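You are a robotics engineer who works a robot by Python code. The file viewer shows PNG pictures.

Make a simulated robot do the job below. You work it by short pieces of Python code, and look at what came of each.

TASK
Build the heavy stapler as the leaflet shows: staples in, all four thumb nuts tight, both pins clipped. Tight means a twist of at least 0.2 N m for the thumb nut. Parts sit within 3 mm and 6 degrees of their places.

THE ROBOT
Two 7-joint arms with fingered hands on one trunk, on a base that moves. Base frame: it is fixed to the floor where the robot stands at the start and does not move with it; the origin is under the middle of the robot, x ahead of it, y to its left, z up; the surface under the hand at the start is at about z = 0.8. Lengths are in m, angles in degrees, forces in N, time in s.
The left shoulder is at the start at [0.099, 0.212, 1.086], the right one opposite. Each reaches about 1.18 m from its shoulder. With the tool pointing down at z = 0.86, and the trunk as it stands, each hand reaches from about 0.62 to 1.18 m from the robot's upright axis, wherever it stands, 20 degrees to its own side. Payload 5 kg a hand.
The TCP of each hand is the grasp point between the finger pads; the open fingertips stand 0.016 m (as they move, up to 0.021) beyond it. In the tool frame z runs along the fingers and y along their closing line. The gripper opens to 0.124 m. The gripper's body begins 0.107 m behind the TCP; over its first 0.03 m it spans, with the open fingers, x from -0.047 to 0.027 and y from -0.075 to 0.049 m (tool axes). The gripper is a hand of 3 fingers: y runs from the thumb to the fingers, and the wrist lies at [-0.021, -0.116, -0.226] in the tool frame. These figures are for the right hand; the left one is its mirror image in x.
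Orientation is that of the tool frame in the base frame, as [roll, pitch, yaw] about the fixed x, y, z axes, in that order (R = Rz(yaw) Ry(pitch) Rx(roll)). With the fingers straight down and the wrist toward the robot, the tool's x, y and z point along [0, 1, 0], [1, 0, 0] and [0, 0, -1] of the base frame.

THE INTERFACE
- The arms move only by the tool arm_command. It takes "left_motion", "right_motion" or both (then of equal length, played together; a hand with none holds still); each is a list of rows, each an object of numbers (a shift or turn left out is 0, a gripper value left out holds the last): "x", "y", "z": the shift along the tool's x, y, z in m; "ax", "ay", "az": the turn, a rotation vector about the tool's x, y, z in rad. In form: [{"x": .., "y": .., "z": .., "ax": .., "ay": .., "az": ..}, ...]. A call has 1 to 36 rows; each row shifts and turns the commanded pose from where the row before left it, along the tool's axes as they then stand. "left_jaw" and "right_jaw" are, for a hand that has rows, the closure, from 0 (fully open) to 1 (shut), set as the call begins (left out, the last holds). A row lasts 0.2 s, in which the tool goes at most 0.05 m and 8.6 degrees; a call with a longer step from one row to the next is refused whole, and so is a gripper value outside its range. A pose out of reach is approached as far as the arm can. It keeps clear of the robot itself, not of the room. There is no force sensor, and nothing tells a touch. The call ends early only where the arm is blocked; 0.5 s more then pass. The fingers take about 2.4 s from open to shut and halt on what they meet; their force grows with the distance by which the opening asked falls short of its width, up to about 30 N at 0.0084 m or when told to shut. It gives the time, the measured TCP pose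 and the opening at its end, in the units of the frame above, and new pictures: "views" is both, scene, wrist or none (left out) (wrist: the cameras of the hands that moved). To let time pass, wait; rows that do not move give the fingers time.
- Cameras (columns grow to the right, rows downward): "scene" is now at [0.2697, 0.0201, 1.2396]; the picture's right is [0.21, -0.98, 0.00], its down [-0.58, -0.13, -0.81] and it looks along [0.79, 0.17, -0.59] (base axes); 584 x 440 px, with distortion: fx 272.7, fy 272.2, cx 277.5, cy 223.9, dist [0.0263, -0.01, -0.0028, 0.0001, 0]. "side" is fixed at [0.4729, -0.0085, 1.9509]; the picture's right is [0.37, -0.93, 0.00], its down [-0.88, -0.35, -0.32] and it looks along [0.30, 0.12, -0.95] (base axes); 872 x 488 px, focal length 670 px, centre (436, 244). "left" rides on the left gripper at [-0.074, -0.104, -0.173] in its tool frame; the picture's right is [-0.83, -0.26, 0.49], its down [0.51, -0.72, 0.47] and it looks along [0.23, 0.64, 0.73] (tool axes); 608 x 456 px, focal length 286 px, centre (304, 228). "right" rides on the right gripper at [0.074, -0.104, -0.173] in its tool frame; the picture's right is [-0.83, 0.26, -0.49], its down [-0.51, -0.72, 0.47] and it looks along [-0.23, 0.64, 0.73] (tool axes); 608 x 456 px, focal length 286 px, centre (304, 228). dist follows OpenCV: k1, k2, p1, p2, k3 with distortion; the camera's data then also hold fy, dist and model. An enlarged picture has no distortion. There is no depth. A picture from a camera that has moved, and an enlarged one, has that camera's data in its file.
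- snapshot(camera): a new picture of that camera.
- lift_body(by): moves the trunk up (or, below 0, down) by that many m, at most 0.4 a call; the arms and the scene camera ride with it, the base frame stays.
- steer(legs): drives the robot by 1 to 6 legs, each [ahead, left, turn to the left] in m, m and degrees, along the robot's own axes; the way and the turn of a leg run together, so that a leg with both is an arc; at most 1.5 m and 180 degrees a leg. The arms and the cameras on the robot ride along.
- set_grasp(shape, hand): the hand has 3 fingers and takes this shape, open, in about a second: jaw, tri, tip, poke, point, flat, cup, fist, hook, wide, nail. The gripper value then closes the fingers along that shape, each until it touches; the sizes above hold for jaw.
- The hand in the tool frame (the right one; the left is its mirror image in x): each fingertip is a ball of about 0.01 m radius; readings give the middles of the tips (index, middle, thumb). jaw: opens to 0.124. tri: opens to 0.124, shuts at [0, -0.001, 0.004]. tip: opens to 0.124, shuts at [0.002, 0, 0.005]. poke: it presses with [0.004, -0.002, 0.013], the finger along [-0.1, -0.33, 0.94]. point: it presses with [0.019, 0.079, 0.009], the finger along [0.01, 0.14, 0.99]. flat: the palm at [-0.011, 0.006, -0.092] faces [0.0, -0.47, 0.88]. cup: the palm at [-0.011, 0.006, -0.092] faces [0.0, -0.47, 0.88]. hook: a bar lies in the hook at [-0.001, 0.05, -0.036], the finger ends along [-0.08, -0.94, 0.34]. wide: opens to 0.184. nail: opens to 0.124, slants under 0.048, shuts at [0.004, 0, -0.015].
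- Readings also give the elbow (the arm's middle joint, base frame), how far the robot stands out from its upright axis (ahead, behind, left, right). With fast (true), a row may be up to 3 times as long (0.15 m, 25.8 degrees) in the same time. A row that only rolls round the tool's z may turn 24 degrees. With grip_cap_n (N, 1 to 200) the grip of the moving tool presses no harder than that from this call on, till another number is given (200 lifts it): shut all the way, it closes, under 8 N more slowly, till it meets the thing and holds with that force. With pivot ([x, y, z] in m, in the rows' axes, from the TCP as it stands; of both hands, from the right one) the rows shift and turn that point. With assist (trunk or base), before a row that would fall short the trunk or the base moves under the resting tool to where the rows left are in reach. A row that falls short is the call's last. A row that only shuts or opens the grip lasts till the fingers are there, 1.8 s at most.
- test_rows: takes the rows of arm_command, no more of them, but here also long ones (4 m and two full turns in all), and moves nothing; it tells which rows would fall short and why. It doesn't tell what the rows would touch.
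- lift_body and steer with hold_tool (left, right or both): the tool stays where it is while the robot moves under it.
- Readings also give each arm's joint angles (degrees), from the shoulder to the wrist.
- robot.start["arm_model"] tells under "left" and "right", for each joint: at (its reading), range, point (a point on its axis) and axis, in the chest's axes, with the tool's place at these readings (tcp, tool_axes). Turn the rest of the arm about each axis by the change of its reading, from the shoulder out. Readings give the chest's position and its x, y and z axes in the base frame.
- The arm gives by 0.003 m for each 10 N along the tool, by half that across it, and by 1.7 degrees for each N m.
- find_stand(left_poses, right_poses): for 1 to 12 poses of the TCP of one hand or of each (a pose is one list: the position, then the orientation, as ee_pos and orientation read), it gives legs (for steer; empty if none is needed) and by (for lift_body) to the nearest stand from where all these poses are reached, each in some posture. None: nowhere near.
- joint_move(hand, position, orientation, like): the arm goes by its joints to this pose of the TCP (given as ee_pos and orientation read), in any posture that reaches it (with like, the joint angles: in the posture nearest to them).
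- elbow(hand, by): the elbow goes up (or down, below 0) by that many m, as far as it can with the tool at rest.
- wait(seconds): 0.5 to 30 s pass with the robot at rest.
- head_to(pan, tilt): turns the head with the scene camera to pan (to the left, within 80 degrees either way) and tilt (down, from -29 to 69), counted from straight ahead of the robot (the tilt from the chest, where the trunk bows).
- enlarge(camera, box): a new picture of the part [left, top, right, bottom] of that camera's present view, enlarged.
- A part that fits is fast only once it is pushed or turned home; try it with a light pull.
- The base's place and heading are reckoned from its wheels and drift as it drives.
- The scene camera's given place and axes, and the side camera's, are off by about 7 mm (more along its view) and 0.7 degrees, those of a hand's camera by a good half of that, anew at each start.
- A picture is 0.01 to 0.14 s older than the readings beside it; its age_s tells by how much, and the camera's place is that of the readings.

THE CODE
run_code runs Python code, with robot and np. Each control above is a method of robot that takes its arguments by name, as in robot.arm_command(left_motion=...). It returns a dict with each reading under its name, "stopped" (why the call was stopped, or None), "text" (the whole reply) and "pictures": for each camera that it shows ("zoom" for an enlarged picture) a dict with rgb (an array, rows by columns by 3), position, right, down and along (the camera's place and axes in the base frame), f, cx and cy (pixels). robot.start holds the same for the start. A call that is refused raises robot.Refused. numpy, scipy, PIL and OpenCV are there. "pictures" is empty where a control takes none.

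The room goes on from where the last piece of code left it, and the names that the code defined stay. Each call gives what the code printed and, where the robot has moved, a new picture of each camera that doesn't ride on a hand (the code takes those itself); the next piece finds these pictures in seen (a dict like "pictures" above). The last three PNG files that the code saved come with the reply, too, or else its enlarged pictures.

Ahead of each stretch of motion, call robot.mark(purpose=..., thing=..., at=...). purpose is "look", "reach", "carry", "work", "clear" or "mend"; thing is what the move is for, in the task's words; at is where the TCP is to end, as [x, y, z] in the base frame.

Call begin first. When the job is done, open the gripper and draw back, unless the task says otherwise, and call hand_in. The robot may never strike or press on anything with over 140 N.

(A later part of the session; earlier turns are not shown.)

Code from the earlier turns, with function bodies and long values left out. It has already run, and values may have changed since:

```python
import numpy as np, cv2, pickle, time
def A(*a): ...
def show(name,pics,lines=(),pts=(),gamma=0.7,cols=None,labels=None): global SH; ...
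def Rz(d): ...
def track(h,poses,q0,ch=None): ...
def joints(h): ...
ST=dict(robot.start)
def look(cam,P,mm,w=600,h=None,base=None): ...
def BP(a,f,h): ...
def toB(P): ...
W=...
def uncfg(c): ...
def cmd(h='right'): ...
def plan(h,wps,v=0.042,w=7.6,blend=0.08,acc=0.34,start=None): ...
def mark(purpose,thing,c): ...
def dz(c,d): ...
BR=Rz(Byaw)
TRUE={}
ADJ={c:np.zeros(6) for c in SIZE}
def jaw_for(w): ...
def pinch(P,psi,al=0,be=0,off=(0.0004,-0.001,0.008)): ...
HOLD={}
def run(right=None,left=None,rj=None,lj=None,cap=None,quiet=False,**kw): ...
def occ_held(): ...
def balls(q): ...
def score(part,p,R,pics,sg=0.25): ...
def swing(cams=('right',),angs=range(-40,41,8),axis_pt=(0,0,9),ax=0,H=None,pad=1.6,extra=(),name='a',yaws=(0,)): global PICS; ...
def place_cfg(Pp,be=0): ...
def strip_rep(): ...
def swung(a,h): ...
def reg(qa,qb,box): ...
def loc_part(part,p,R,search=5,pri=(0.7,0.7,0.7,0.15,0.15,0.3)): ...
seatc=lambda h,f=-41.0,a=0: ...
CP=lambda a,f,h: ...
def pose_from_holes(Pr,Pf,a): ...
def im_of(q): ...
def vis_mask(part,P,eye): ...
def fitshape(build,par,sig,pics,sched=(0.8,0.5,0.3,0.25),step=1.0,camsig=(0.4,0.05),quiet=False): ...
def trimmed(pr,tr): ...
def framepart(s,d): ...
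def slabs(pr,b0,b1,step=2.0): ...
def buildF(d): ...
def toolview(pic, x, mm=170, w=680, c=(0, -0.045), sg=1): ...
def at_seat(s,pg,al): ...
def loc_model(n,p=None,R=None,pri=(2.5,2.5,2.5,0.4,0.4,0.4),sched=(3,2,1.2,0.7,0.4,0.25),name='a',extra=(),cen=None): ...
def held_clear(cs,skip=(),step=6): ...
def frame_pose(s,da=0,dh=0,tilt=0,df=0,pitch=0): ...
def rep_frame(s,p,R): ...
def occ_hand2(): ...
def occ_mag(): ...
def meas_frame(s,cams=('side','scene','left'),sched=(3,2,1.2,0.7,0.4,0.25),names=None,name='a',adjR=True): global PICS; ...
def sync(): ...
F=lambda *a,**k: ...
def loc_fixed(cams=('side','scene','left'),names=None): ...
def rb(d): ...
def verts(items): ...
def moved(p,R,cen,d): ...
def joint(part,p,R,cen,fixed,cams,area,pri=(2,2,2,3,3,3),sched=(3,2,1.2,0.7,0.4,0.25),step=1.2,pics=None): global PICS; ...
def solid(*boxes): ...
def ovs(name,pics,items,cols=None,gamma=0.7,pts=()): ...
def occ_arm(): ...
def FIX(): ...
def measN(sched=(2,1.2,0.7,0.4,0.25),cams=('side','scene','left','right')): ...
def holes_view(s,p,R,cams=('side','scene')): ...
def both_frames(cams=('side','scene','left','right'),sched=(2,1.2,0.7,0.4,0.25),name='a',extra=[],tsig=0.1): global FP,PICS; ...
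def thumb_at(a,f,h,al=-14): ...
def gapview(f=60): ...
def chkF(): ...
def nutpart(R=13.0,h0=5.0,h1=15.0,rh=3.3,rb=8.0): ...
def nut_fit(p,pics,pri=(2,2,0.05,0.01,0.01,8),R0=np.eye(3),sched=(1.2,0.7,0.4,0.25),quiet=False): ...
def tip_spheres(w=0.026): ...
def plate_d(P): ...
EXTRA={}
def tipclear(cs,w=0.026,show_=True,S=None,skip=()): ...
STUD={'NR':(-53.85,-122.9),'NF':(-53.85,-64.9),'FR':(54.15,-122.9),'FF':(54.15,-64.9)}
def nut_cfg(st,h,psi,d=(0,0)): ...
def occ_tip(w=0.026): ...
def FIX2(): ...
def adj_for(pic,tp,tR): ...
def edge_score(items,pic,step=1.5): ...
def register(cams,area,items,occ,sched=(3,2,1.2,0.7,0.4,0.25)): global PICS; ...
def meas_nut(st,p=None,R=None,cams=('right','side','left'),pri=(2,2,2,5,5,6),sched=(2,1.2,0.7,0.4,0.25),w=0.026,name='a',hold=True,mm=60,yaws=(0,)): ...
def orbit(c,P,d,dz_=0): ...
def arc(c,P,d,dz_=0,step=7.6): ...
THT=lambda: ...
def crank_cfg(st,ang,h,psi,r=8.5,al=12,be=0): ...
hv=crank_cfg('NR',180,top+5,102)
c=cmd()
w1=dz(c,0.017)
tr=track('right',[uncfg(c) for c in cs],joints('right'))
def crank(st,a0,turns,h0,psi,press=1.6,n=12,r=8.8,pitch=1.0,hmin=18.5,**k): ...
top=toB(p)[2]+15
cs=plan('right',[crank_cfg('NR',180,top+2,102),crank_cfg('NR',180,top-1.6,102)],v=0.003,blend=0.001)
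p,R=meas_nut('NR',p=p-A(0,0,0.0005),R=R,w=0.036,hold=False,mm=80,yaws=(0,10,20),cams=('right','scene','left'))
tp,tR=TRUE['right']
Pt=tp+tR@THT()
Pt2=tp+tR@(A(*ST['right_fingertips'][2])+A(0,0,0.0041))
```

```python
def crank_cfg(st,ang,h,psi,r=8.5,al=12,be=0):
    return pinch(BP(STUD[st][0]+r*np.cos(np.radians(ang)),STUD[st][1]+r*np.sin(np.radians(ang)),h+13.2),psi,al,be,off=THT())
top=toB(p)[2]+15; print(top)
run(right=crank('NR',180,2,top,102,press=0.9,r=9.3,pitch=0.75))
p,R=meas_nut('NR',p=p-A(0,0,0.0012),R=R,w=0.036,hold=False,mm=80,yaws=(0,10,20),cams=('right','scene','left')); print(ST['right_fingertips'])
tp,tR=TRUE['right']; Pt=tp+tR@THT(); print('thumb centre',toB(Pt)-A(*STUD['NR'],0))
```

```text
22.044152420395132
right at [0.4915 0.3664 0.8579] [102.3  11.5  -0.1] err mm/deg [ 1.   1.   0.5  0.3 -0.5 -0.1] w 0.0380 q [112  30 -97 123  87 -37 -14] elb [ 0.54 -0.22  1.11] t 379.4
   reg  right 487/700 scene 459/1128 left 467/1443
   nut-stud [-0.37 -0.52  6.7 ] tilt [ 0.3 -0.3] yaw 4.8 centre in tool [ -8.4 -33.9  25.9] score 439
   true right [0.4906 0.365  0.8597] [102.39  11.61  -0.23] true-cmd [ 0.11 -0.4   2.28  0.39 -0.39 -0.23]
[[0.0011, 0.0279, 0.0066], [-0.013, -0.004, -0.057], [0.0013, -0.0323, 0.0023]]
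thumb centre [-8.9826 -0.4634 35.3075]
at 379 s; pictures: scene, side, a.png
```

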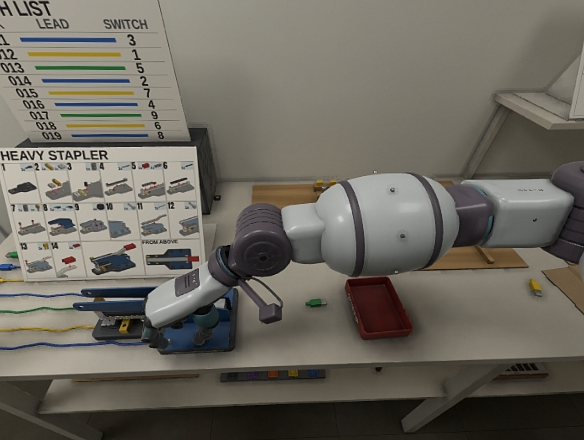

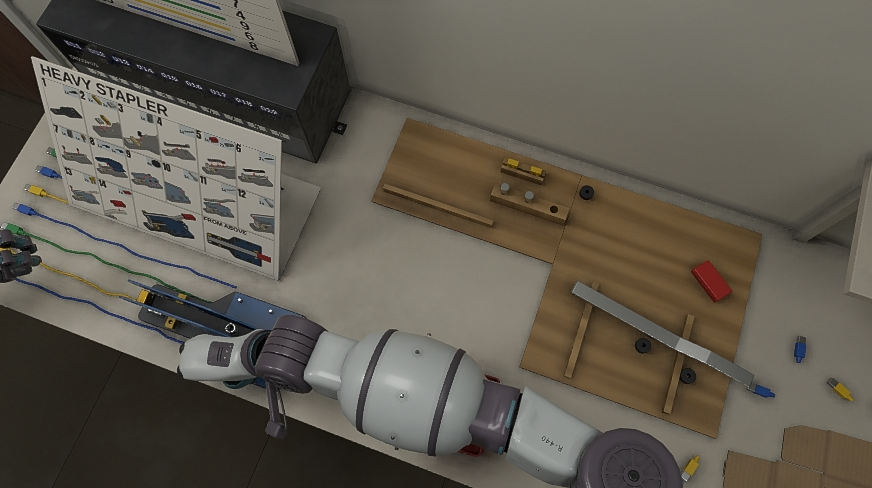

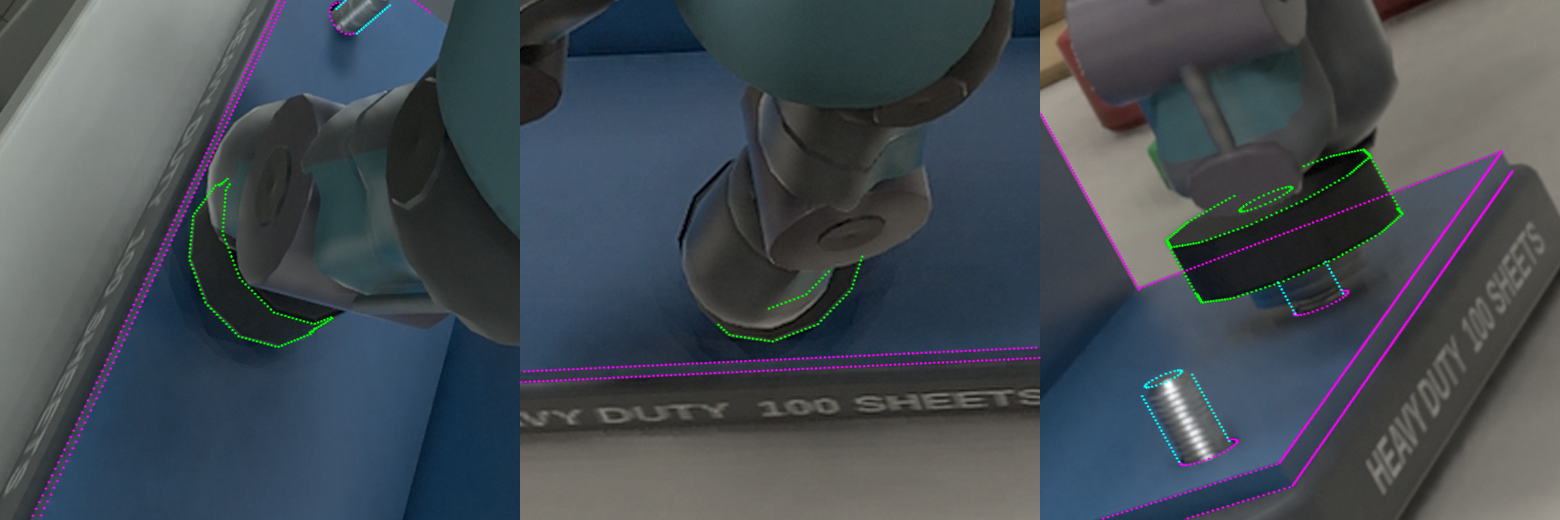

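```python
NC=A(0.0006,0.0002,0.0085)   # point midway between the two pads, tool frame
def pad_cfg(st,psi,be,x=0,y=0,h=18.0,al=1.0):
    """pads' midpoint at (x,y) mm from the stud, x across and y along the closing line"""
    P=BP(*STUD[st],h)+Rz(psi)@A(y,x,0)*1e-3
    return pinch(P,psi,al,be,off=NC)
def loop_xy(b=24.5,D=20.6,th=42,n_arc=6,out=3.2):
    """one loop of the hand's centre; x is to the left of the closing line, so clockwise is -x on the index side"""
    pts=[]
    for sg in(1,-1):
        arcp=[(-sg*(D+out)*np.sin(np.radians(-th)),sg*((D+out)*np.cos(np.radians(th))-b))]
        for t in np.linspace(-th+4,th-2,n_arc): arcp.append((-sg*D*np.sin(np.radians(t)),sg*(D*np.cos(np.radians(t))-b)))
        arcp.append((-sg*(D+out)*np.sin(np.radians(th+3)),sg*((D+out)*np.cos(np.radians(th+3))-b)))
        arcp.append((-sg*(D+out)*np.sin(np.radians(th+3)),0))
        pts+=arcp
    return pts
L=loop_xy(); print(np.round(L,1).tolist())
EXTRA.clear(); EXTRA['studNF']=(BP(*STUD['NF'],8),BR,A(0.003,0.003,0.008))
for be in(-25,-32):
    cs=[pad_cfg('NR',92,be,x,y) for x,y in L]; tipclear(cs,0.029)
tr=track('right',[uncfg(c) for c in plan('right',[cs[0]])+cs],joints('right')); print(np.round([t[0] for t in tr[-18:]]).astype(int).min(0),np.round([t[0] for t in tr[-18:]]).astype(int).max(0))
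print(np.round(np.r_[ADJ['side'][:3]*1e3,np.degrees(ADJ['side'][3:])],2))
```

```text
[[15.9, -6.8], [12.7, -8.3], [7.9, -5.5], [2.4, -4.0], [-3.2, -4.1], [-8.5, -5.7], [-13.2, -8.7], [-16.8, -7.7], [-16.8, 0.0], [-15.9, 6.8], [-12.7, 8.3], [-7.9, 5.5], [-2.4, 4.0], [3.2, 4.1], [8.5, 5.7], [13.2, 8.7], [16.8, 7.7], [16.8, 0.0]]
   tipclear {'plates': (10.4, 'th tip', 7), 'leaflet': (141.6, 'ix tip', 8), 'flange': (4.1, 'th tip', 15), 'studNF': (3.0, 'ix dip', 10)}
   tipclear {'plates': (10.5, 'th tip', 8), 'leaflet': (141.5, 'ix tip', 7), 'flange': (4.1, 'th tip', 1), 'studNF': (2.1, 'ix dip', 10)}
[ 106   26 -101  136   24  -67   19] [ 107   29 -100  141   27  -61   22]
[0. 0. 0. 0. 0. 0.]
at 379 s; pictures: none, as the robot has not moved
```

```python
c=cmd()
EXTRA['nut']=(BP(*STUD['NR'],16.7),BR,A(0.0105,0.0105,0.005))
cs=plan('right',[dz(c,0.008),pad_cfg('NR',92,-25,h=40),pad_cfg('NR',92,-25,h=19.0)],v=[0.012,0.015,0.008],blend=[0.003,0.005]); tipclear(cs[3:],0.036)
mark('reach','thumb nut',cs[-1]); run(right=cs,cap=6)
p,R=meas_nut('NR',p=p,R=R,w=0.036,hold=False,mm=80,yaws=(0,10,20)); print(ST['right_fingertips'])
def pads(st):
    tp,tR=TRUE['right']; print('   pads mid',np.round(toB(tp+tR@NC)-A(*STUD[st],0),2),'w',ST['right_gripper_width'],np.round(np.array(ST['right_fingertips'])[[0,2]]*1e3,1).tolist(),'side adj',np.round(np.r_[ADJ['side'][:3]*1e3,np.degrees(ADJ['side'][3:])],2))
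pads('NR')
```

```text
tipclear {'plates': (27.2, 'th tip', 4), 'leaflet': (158.3, 'ix tip', 6), 'flange': (5.0, 'th tip', 6), 'studNF': (7.6, 'ix dip', 6), 'nut': (6.3, 'ix tip', 6)}
right at [0.5028 0.3411 0.8374] [ 92.2   0.8 -25.2] err mm/deg [ 0.6  1.5 -0.3  0.2 -0.2 -0.2] w 0.0358 q [109  28 -99 136  36 -59  20] elb [ 0.54 -0.21  1.08] t 381.8
   reg  right 414/564 side 736/1695 left 460/1391
   nut-stud [-0.47 -0.63  6.76] tilt [0.8 0.5] yaw 3.0 centre in tool [-0.4 -1.9 11.3] score 473
   true right [0.4997 0.3411 0.8377] [ 91.99   1.04 -25.26] true-cmd [-2.54  1.43 -0.07 -0.01  0.04 -0.26]
[[0.0011, 0.0279, 0.0066], [-0.013, -0.004, -0.057], [-0.0004, -0.0283, 0.0037]]
   pads mid [-2.45  1.52 18.95] w 0.0358 [[1.1, 27.9, 6.6], [-0.4, -28.3, 3.7]] side adj [ 0.16  0.02 -0.04 -0.    0.01 -0.  ]
at 382 s; pictures: scene, side, a.png
```

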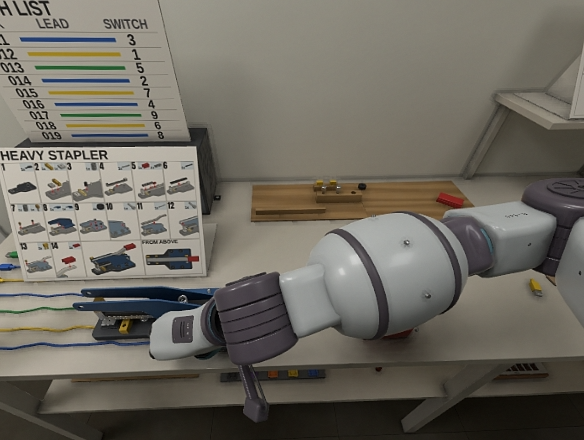

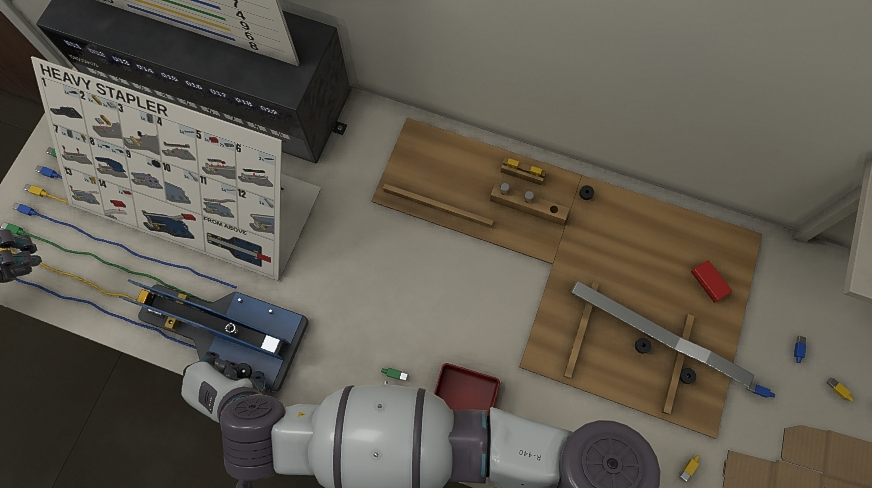

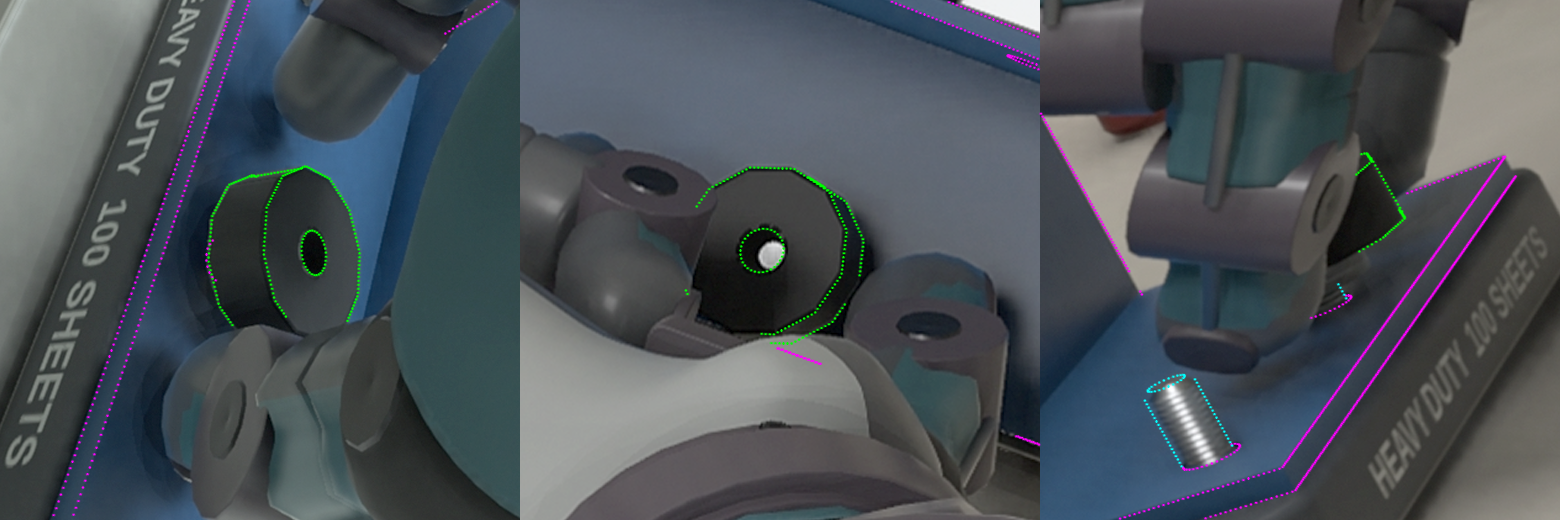

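```python
sync(); STUD['NR']=(-54.2,-123.3)
c0=pad_cfg('NR',92,-25,h=18.5)
L=loop_xy()
cs=[c0]*2+[pad_cfg('NR',92,-25,x,y,h=18.5) for x,y in [(9,0.5),(16.8,0)]+L]
mark('work','thumb nut',c0); run(right=cs,rj=jaw_for(0.029))
p,R=meas_nut('NR',p=p-A(0,0,0.0004),R=R,w=0.029,hold=False,mm=80,yaws=(0,10,20)); pads('NR')
```

```text
right at [0.4873 0.3377 0.8362] [ 92.2   1.  -24.7] err mm/deg [ 2.3 -1.  -1.1  0.2  0.   0.3] w 0.0282 q [ 109   28 -100  138   35  -60   21] elb [ 0.54 -0.21  1.08] t 386.7
   reg  right 380/454 side 801/1799 left 440/1360
   nut-stud [-0.03 -0.1   6.74] tilt [ 0.4 -0.2] yaw 5.9 centre in tool [-13.6   1.3  16.6] score 576
   true right [0.4856 0.3374 0.8369] [ 92.01   1.09 -24.8 ] true-cmd [ 0.6  -1.22 -0.36  0.01  0.09  0.2 ]
   pads mid [-16.31  -1.22  18.13] w 0.0282 [[2.5, 24.1, 5.4], [0.4, -26.1, 4.7]] side adj [ 0.16  0.02 -0.04 -0.    0.01 -0.  ]
at 387 s; pictures: scene, side, a.png
```

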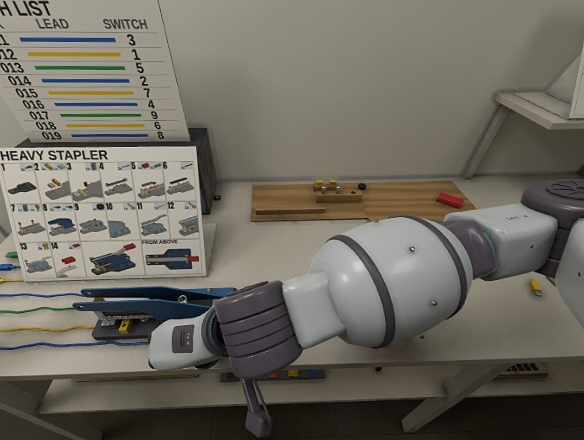

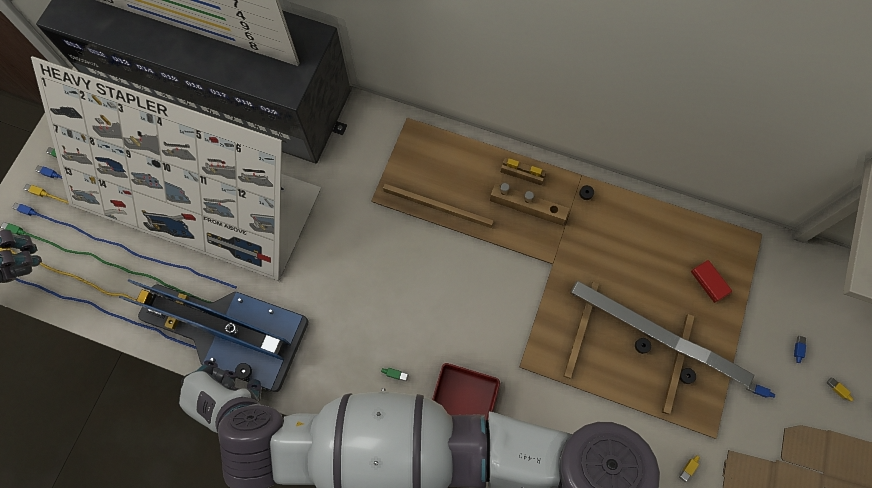

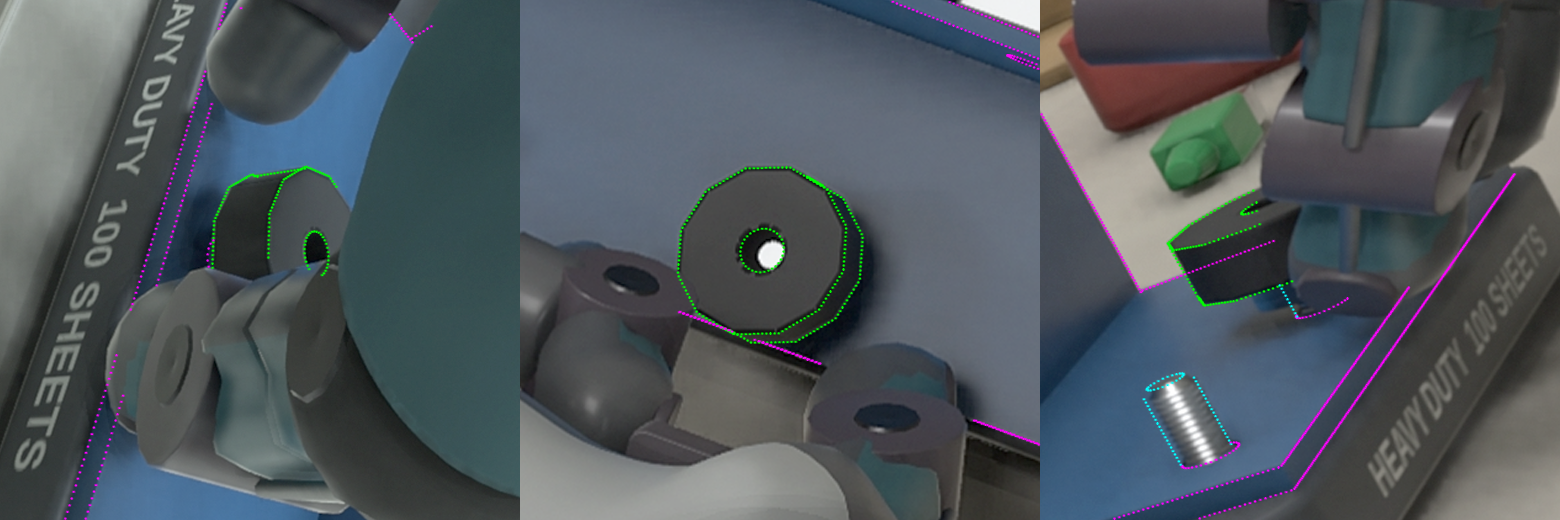

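```python
sync()
run(right=[pad_cfg('NR',92,-25,x,y,h=18.5) for x,y in L[:3]+[(4,-4.3),(0,-3.9)]])
p,R=meas_nut('NR',p=p,R=R,w=0.029,hold=False,mm=60,yaws=(0,10,20)); pads('NR')
show('b',[look(c,p+A(0,0,0.012),55,700) for c in('side','right')],gamma=0.5)
```

```text
right at [0.5043 0.3362 0.8369] [ 92.1   0.7 -25. ] err mm/deg [ 2.3  0.9 -0.3  0.1 -0.3  0. ] w 0.0282 q [109  29 -99 136  36 -58  20] elb [ 0.54 -0.21  1.08] t 387.9
   reg  right 433/564 side 754/1700 left 465/1398
   nut-stud [-0.16 -0.3   6.88] tilt [0.8 0.9] yaw 7.1 centre in tool [1.4 2.9 9.6] score 451
   true right [0.5022 0.3364 0.8369] [ 92.13   0.94 -25.05] true-cmd [ 0.18  1.04 -0.35  0.13 -0.06 -0.05]
   pads mid [ 0.22 -2.87 18.16] w 0.0282 [[2.5, 24.1, 5.4], [0.4, -26.1, 4.7]] side adj [ 0.16  0.02 -0.04 -0.    0.01 -0.  ]
at 388 s; pictures: scene, side, a.png, b.png
```

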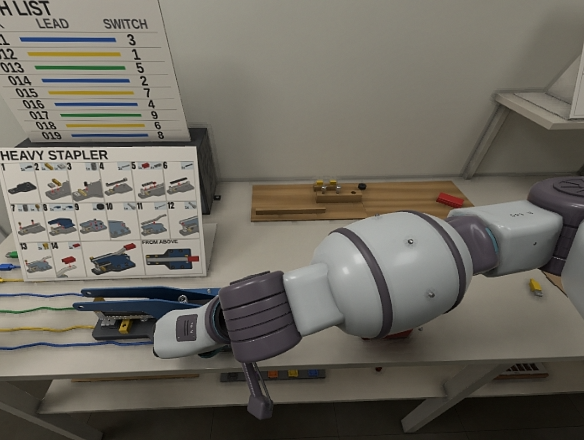

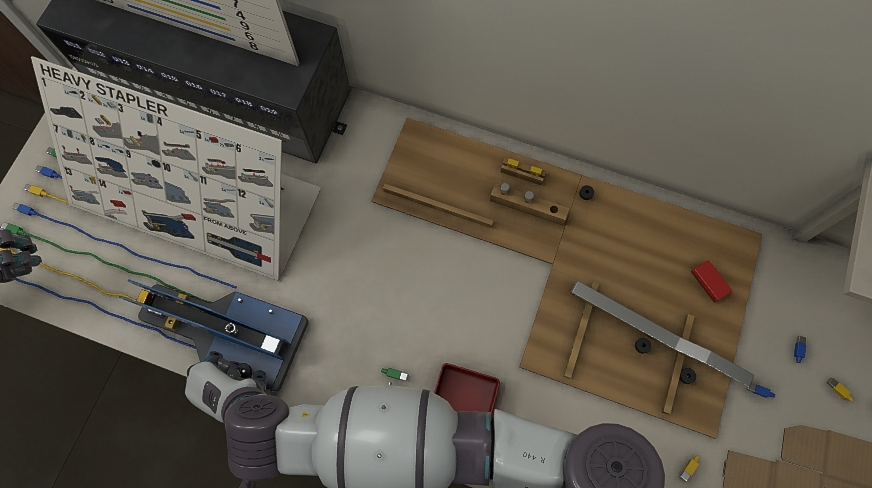

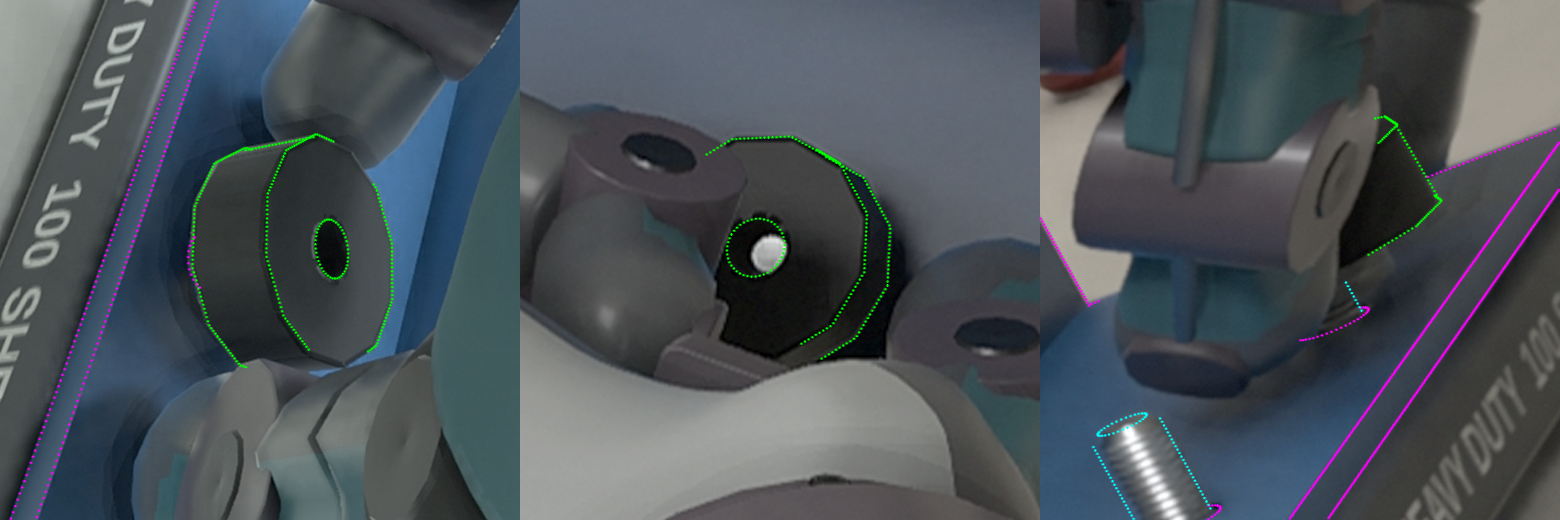

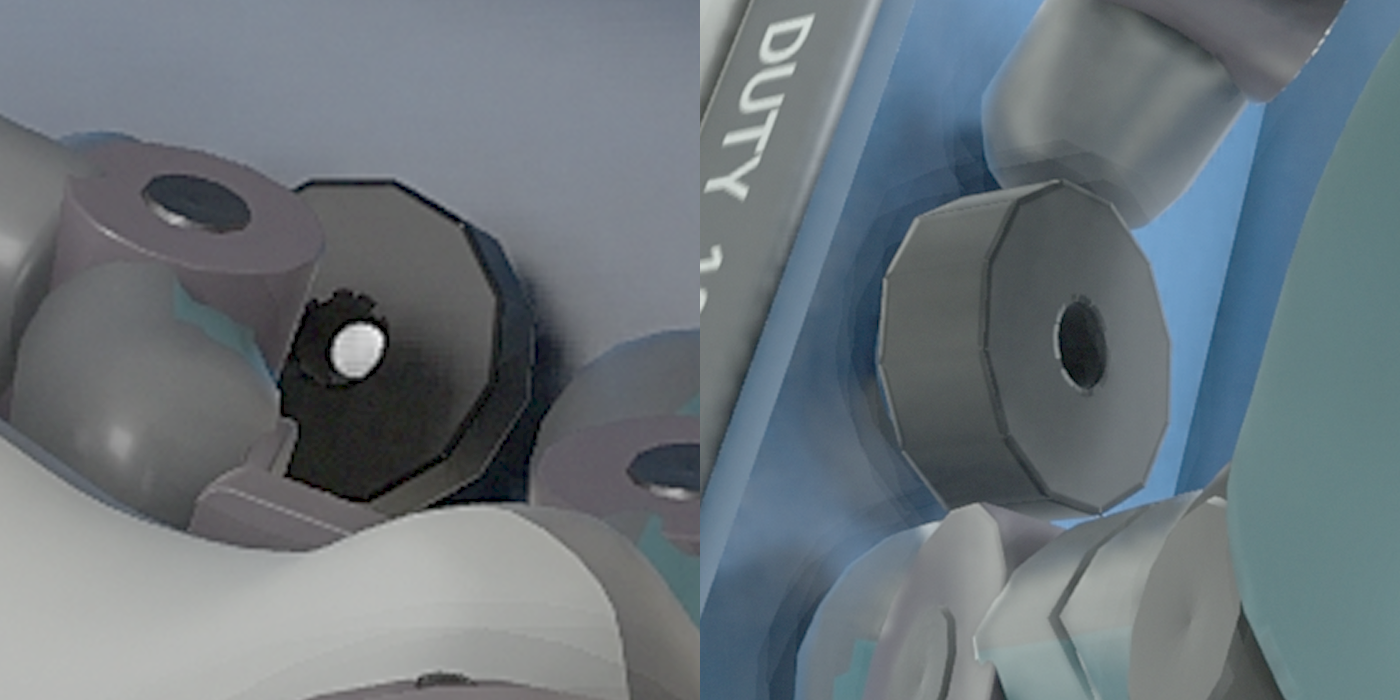

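```python
sync()
run(right=[pad_cfg('NR',92,-25,x,y,h=18.5) for x,y in [(0,-5),(0,-6.4),(-1.5,-6.5),(-3.0,-6.7),(-4.3,-6.9)]])
p,R=meas_nut('NR',p=p,R=R,w=0.029,hold=False,mm=60,yaws=(0,10,20)); pads('NR')
show('b',[look(c,p+A(0,0,0.012),55,700) for c in('side','right')],gamma=0.5)
```

```text
right at [0.5074 0.332  0.8371] [ 92.2   0.7 -25. ] err mm/deg [ 1.  -0.4 -0.2  0.2 -0.3  0. ] w 0.0313 q [109  30 -99 136  36 -58  19] elb [ 0.54 -0.22  1.08] t 389.4
   reg  right 425/587 side 734/1674 left 462/1396
   nut-stud [ 0.01 -0.18  6.74] tilt [0.9 0.1] yaw 1.8 centre in tool [3.7 6.9 9.7] score 476
   true right [0.5046 0.3324 0.8377] [ 92.23   0.97 -25.01] true-cmd [-1.8  -0.06  0.49  0.23 -0.03 -0.01]
   pads mid [ 2.5  -6.89 18.99] w 0.0313 [[0.8, 25.4, 4.9], [0.4, -26.1, 4.7]] side adj [ 0.16  0.02 -0.04 -0.    0.01 -0.  ]
at 390 s; pictures: scene, side, a.png, b.png
```

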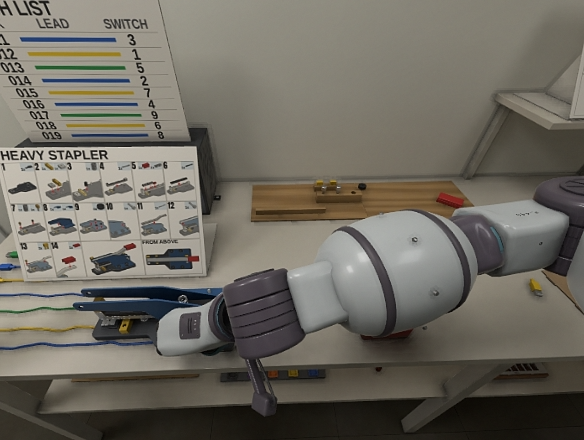

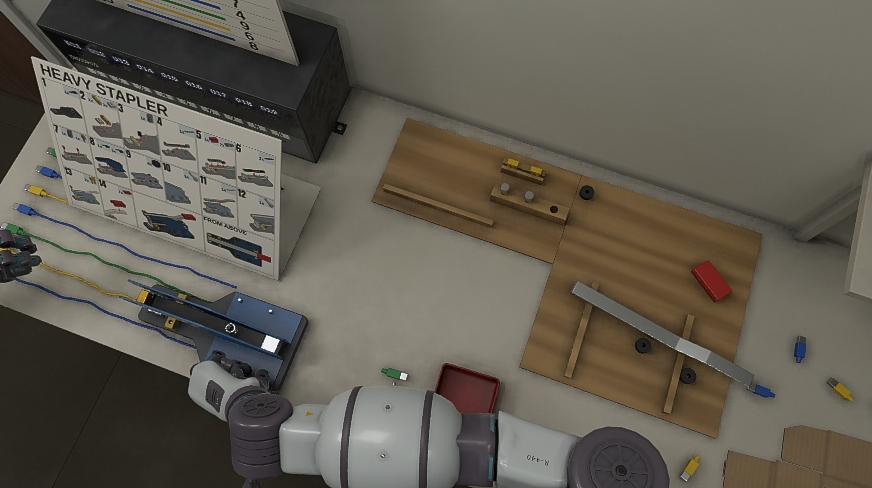

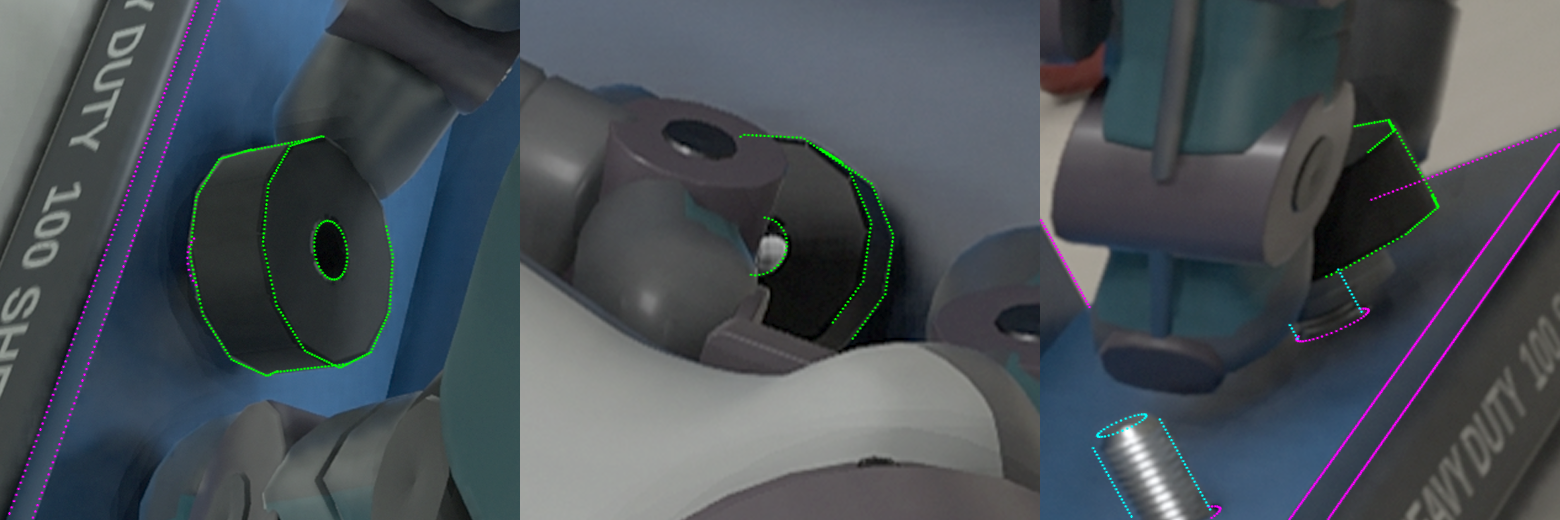

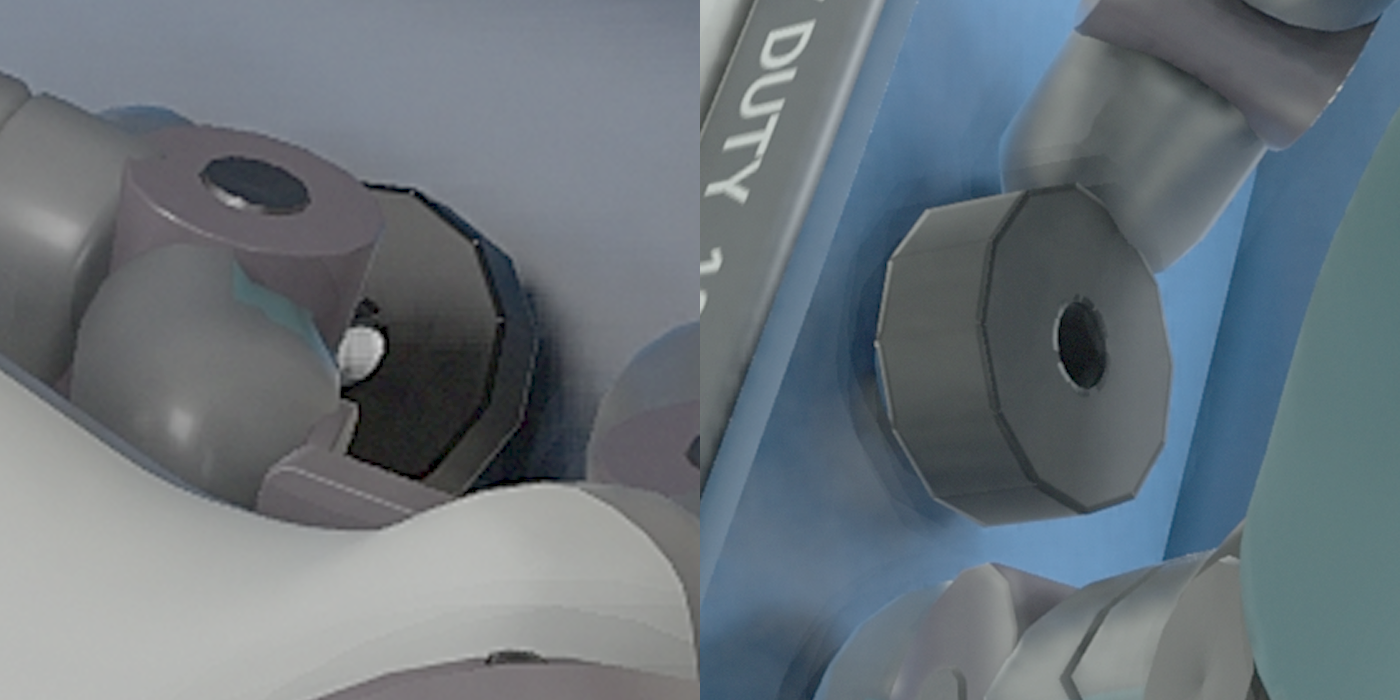

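```python
def stroke_xy(sg,b,D,th=44,n=6,out=5.0):
    r=np.radians; P=[(sg*(D+out)*np.sin(r(th)),sg*((D+out)*np.cos(r(th))-b))]
    for t in np.linspace(-th+3,th,n): P.append((-sg*D*np.sin(r(t)),sg*(D*np.cos(r(t))-b)))
    x=-sg*(D+out)*np.sin(r(th+4)); P+=[(x,sg*((D+out)*np.cos(r(th+4))-b)),(x,0)]
    return P
def loop_xy(bi=24.1,bt=26.1,Di=17.8,Dt=19.2,**k): return stroke_xy(1,bi,Di,**k)+stroke_xy(-1,bt,Dt,**k)
L=loop_xy(); print(np.round(L,1).tolist())
cs=[pad_cfg('NR',92,-25,x,y,h=18.5) for x,y in L[5:]+L]; tipclear(cs,0.029,skip=('nut',))
run(right=cs)
p,R=meas_nut('NR',p=p-A(0,0,0.0006),R=R,w=0.029,hold=False,mm=70,yaws=(0,10,20)); pads('NR')
```

```text
[[15.8, -7.7], [11.7, -10.7], [7.2, -7.8], [2.2, -6.4], [-3.1, -6.6], [-8.1, -8.2], [-12.4, -11.3], [-16.9, -8.8], [-16.9, 0.0], [-16.8, 8.7], [-12.6, 11.6], [-7.8, 8.6], [-2.3, 7.0], [3.3, 7.2], [8.7, 9.0], [13.3, 12.3], [18.0, 9.9], [18.0, 0.0]]
   tipclear {'plates': (10.6, 'th tip', 2), 'leaflet': (141.9, 'ix tip', 2), 'flange': (4.6, 'th tip', 28), 'studNF': (1.6, 'ix dip', 5)}
right at [0.485  0.3386 0.8367] [ 92.1   1.  -25.2] err mm/deg [ 1.1 -0.  -0.6  0.1  0.  -0.2] w 0.0306 q [108  28 -99 138  34 -61  21] elb [ 0.54 -0.21  1.08] t 396.3
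   reg  right 358/438 side 826/1807 left 448/1347
   nut-stud [ 0.15 -0.09  6.08] tilt [-0.  -0.4] yaw 24.8 centre in tool [-15.3   0.1  19.3] score 548
   true right [0.483  0.3384 0.8378] [ 92.06   1.1  -25.19] true-cmd [-0.87 -0.18  0.56  0.06  0.1  -0.19]
   pads mid [-18.84  -0.13  19.07] w 0.0306 [[1.1, 23.7, 4.8], [1.6, -23.8, 2.9]] side adj [ 0.15  0.02 -0.03  0.    0.01 -0.  ]
at 396 s; pictures: scene, side, a.png
```

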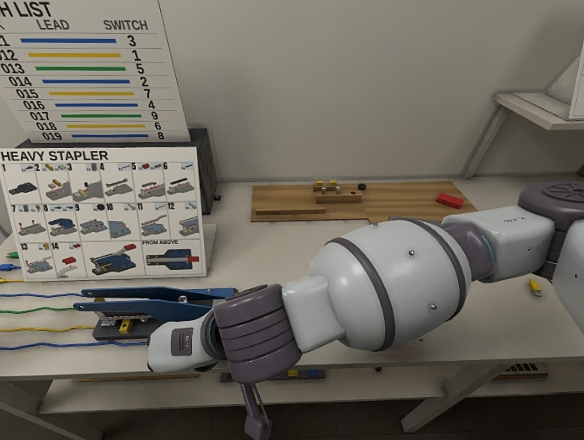

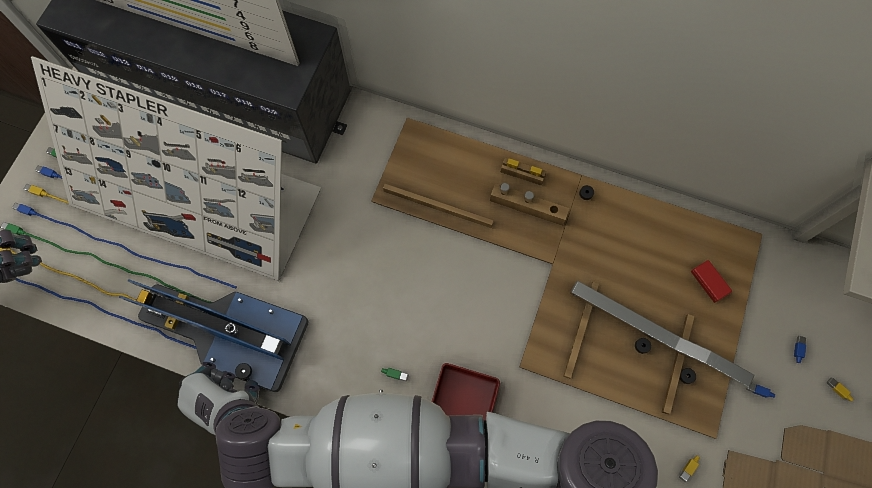

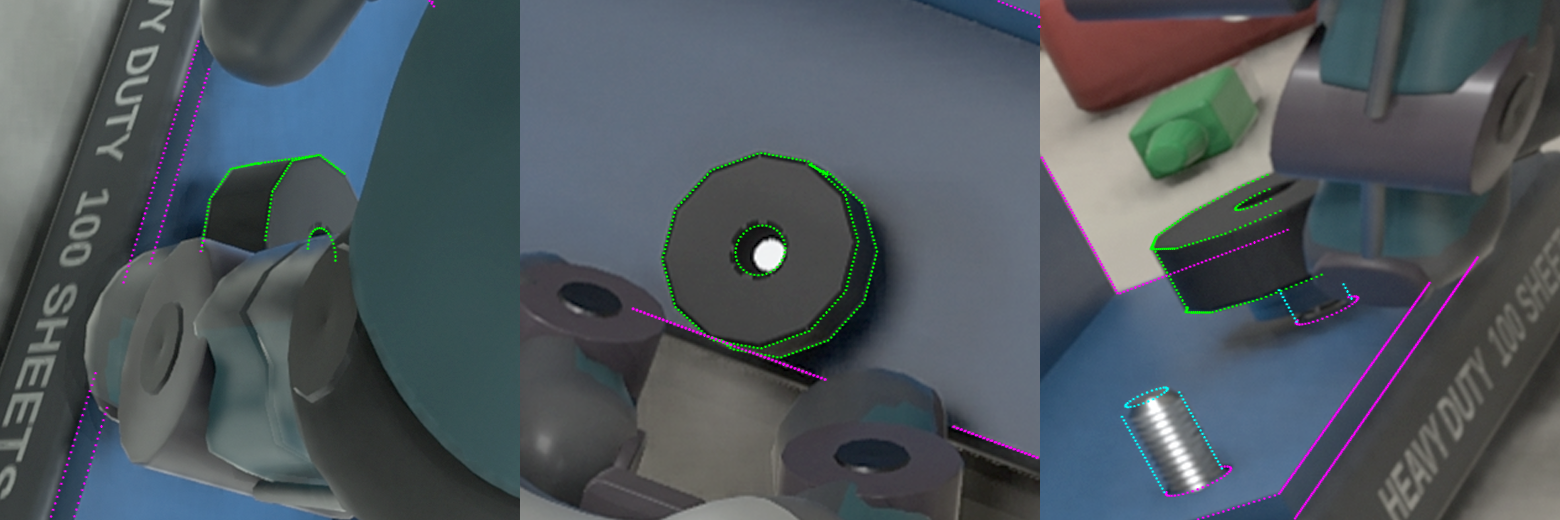

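```python
sync()
L=loop_xy(bi=24.0,bt=25.3,Di=17.0,Dt=18.2,th=52,n=6,out=5.8); print(np.round(L,1).tolist())
cs=[pad_cfg('NR',92,-25,x,y,h=17.8) for x,y in L+L]; tipclear(cs,0.029,skip=('nut',))
run(right=cs)
p,R=meas_nut('NR',p=p-A(0,0,0.001),R=R,w=0.029,hold=False,mm=70,yaws=(0,10,20)); pads('NR')
```

```text
[[18.0, -10.0], [12.8, -12.8], [8.2, -9.1], [2.5, -7.2], [-3.4, -7.3], [-9.0, -9.6], [-13.4, -13.5], [-18.9, -11.3], [-18.9, 0.0], [-18.9, 10.5], [-13.7, 13.4], [-8.8, 9.4], [-2.7, 7.3], [3.7, 7.5], [9.6, 9.8], [14.3, 14.1], [19.9, 11.9], [19.9, 0.0]]
   tipclear {'plates': (8.7, 'th tip', 27), 'leaflet': (139.8, 'ix tip', 8), 'flange': (3.9, 'th tip', 33), 'studNF': (0.4, 'ix dip', 28)}
right at [0.484  0.3399 0.8338] [ 92.2   0.8 -24.7] err mm/deg [ 2.1  1.3 -2.8  0.2 -0.2  0.3] w 0.0311 q [ 109   28 -100  138   34  -60   22] elb [ 0.54 -0.21  1.08] t 404.1
   reg  right 342/427 side 857/1841 left 443/1348
   nut-stud [ 0.13 -0.04  5.28] tilt [-0.  -0.5] yaw 19.1 centre in tool [-17.7  -0.2  18.1] score 559
   true right [0.4814 0.3387 0.8351] [ 92.04   1.02 -24.72] true-cmd [-0.6   0.22 -1.45  0.04  0.02  0.28]
   pads mid [-20.53   0.26  16.34] w 0.0311 [[2.3, 23.8, 4.7], [-0.1, -24.3, 3.2]] side adj [ 0.15  0.02 -0.03  0.    0.01 -0.  ]
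at 404 s; pictures: scene, side, a.png
```

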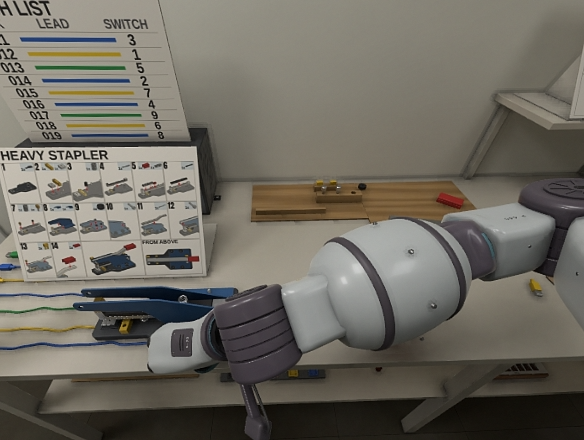

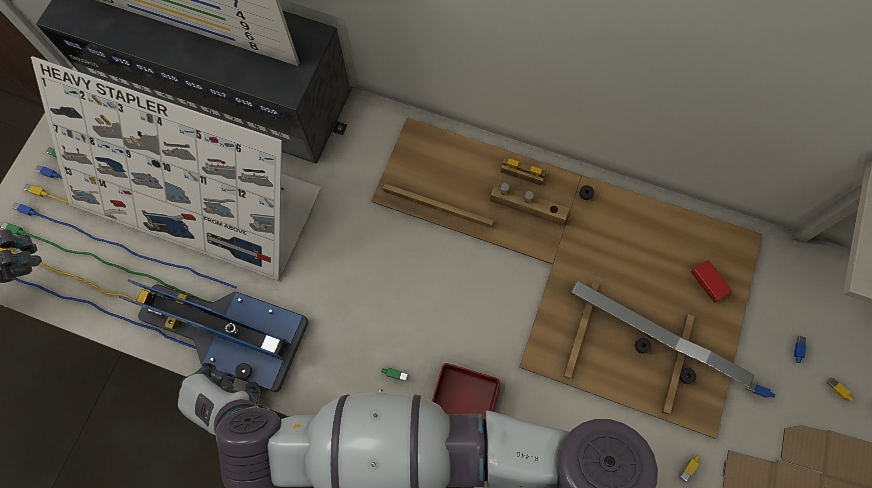

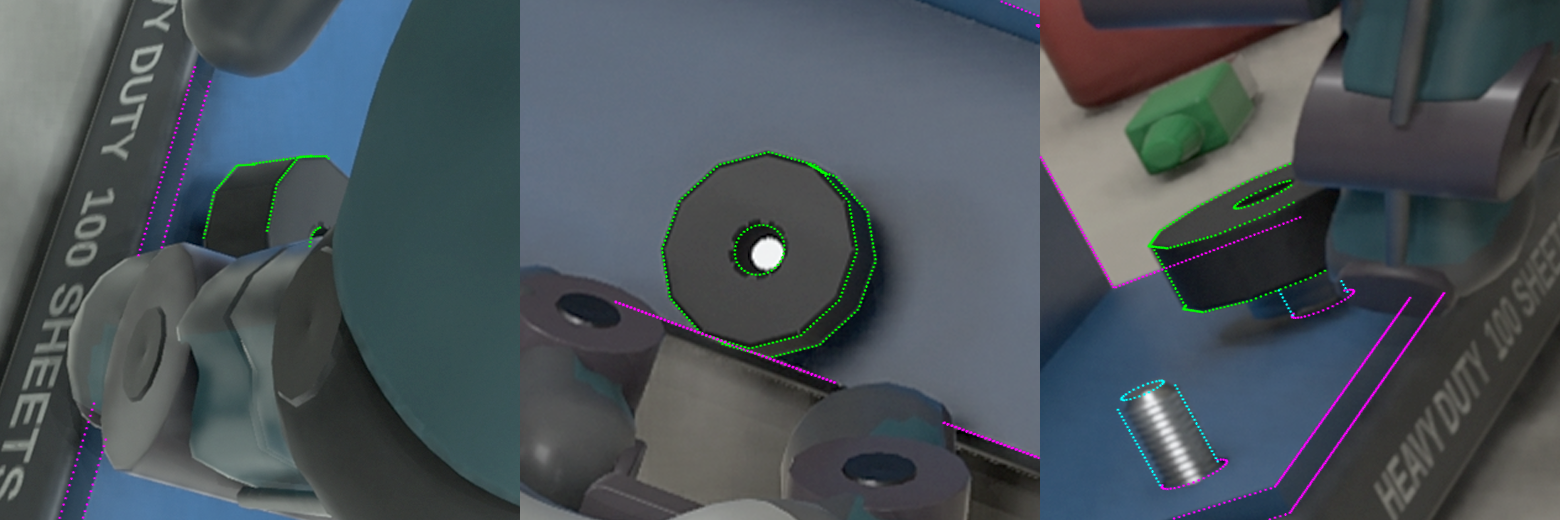

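```python
sync()
L=loop_xy(bi=24.0,bt=25.0,Di=17.0,Dt=18.2,th=52,n=6,out=5.8)
cs=[pad_cfg('NR',92,-25,19.9,0,h=18.0)]+[pad_cfg('NR',92,-25,x,y,h=18.0) for x,y in L*4]
run(right=cs)
p,R=meas_nut('NR',p=p-A(0,0,0.0014),R=R,w=0.029,hold=False,mm=70,yaws=(0,10,20)); pads('NR')
```

```text
right at [0.485  0.3372 0.8399] [ 92.2   1.  -25.2] err mm/deg [ 3.  -1.3  3.1  0.2  0.  -0.2] w 0.0265 q [ 109   28 -100  139   34  -61   22] elb [ 0.54 -0.21  1.08] t 420.3
   reg  right 369/427 side 846/1841 left 443/1349
   nut-stud [ 0.07 -0.02  4.01] tilt [ 0.2 -0.4] yaw 14.4 centre in tool [-14.8   1.8  22.5] score 597
   true right [0.4821 0.3367 0.8389] [ 92.07   1.13 -25.18] true-cmd [ 0.15 -1.86  2.12  0.07  0.13 -0.18]
   pads mid [-19.79  -1.83  20.13] w 0.0265 [[2.1, 23.8, 6.7], [0.0, -26.0, 3.9]] side adj [ 0.15  0.02 -0.03  0.    0.01 -0.  ]
at 420 s; pictures: scene, side, a.png
```

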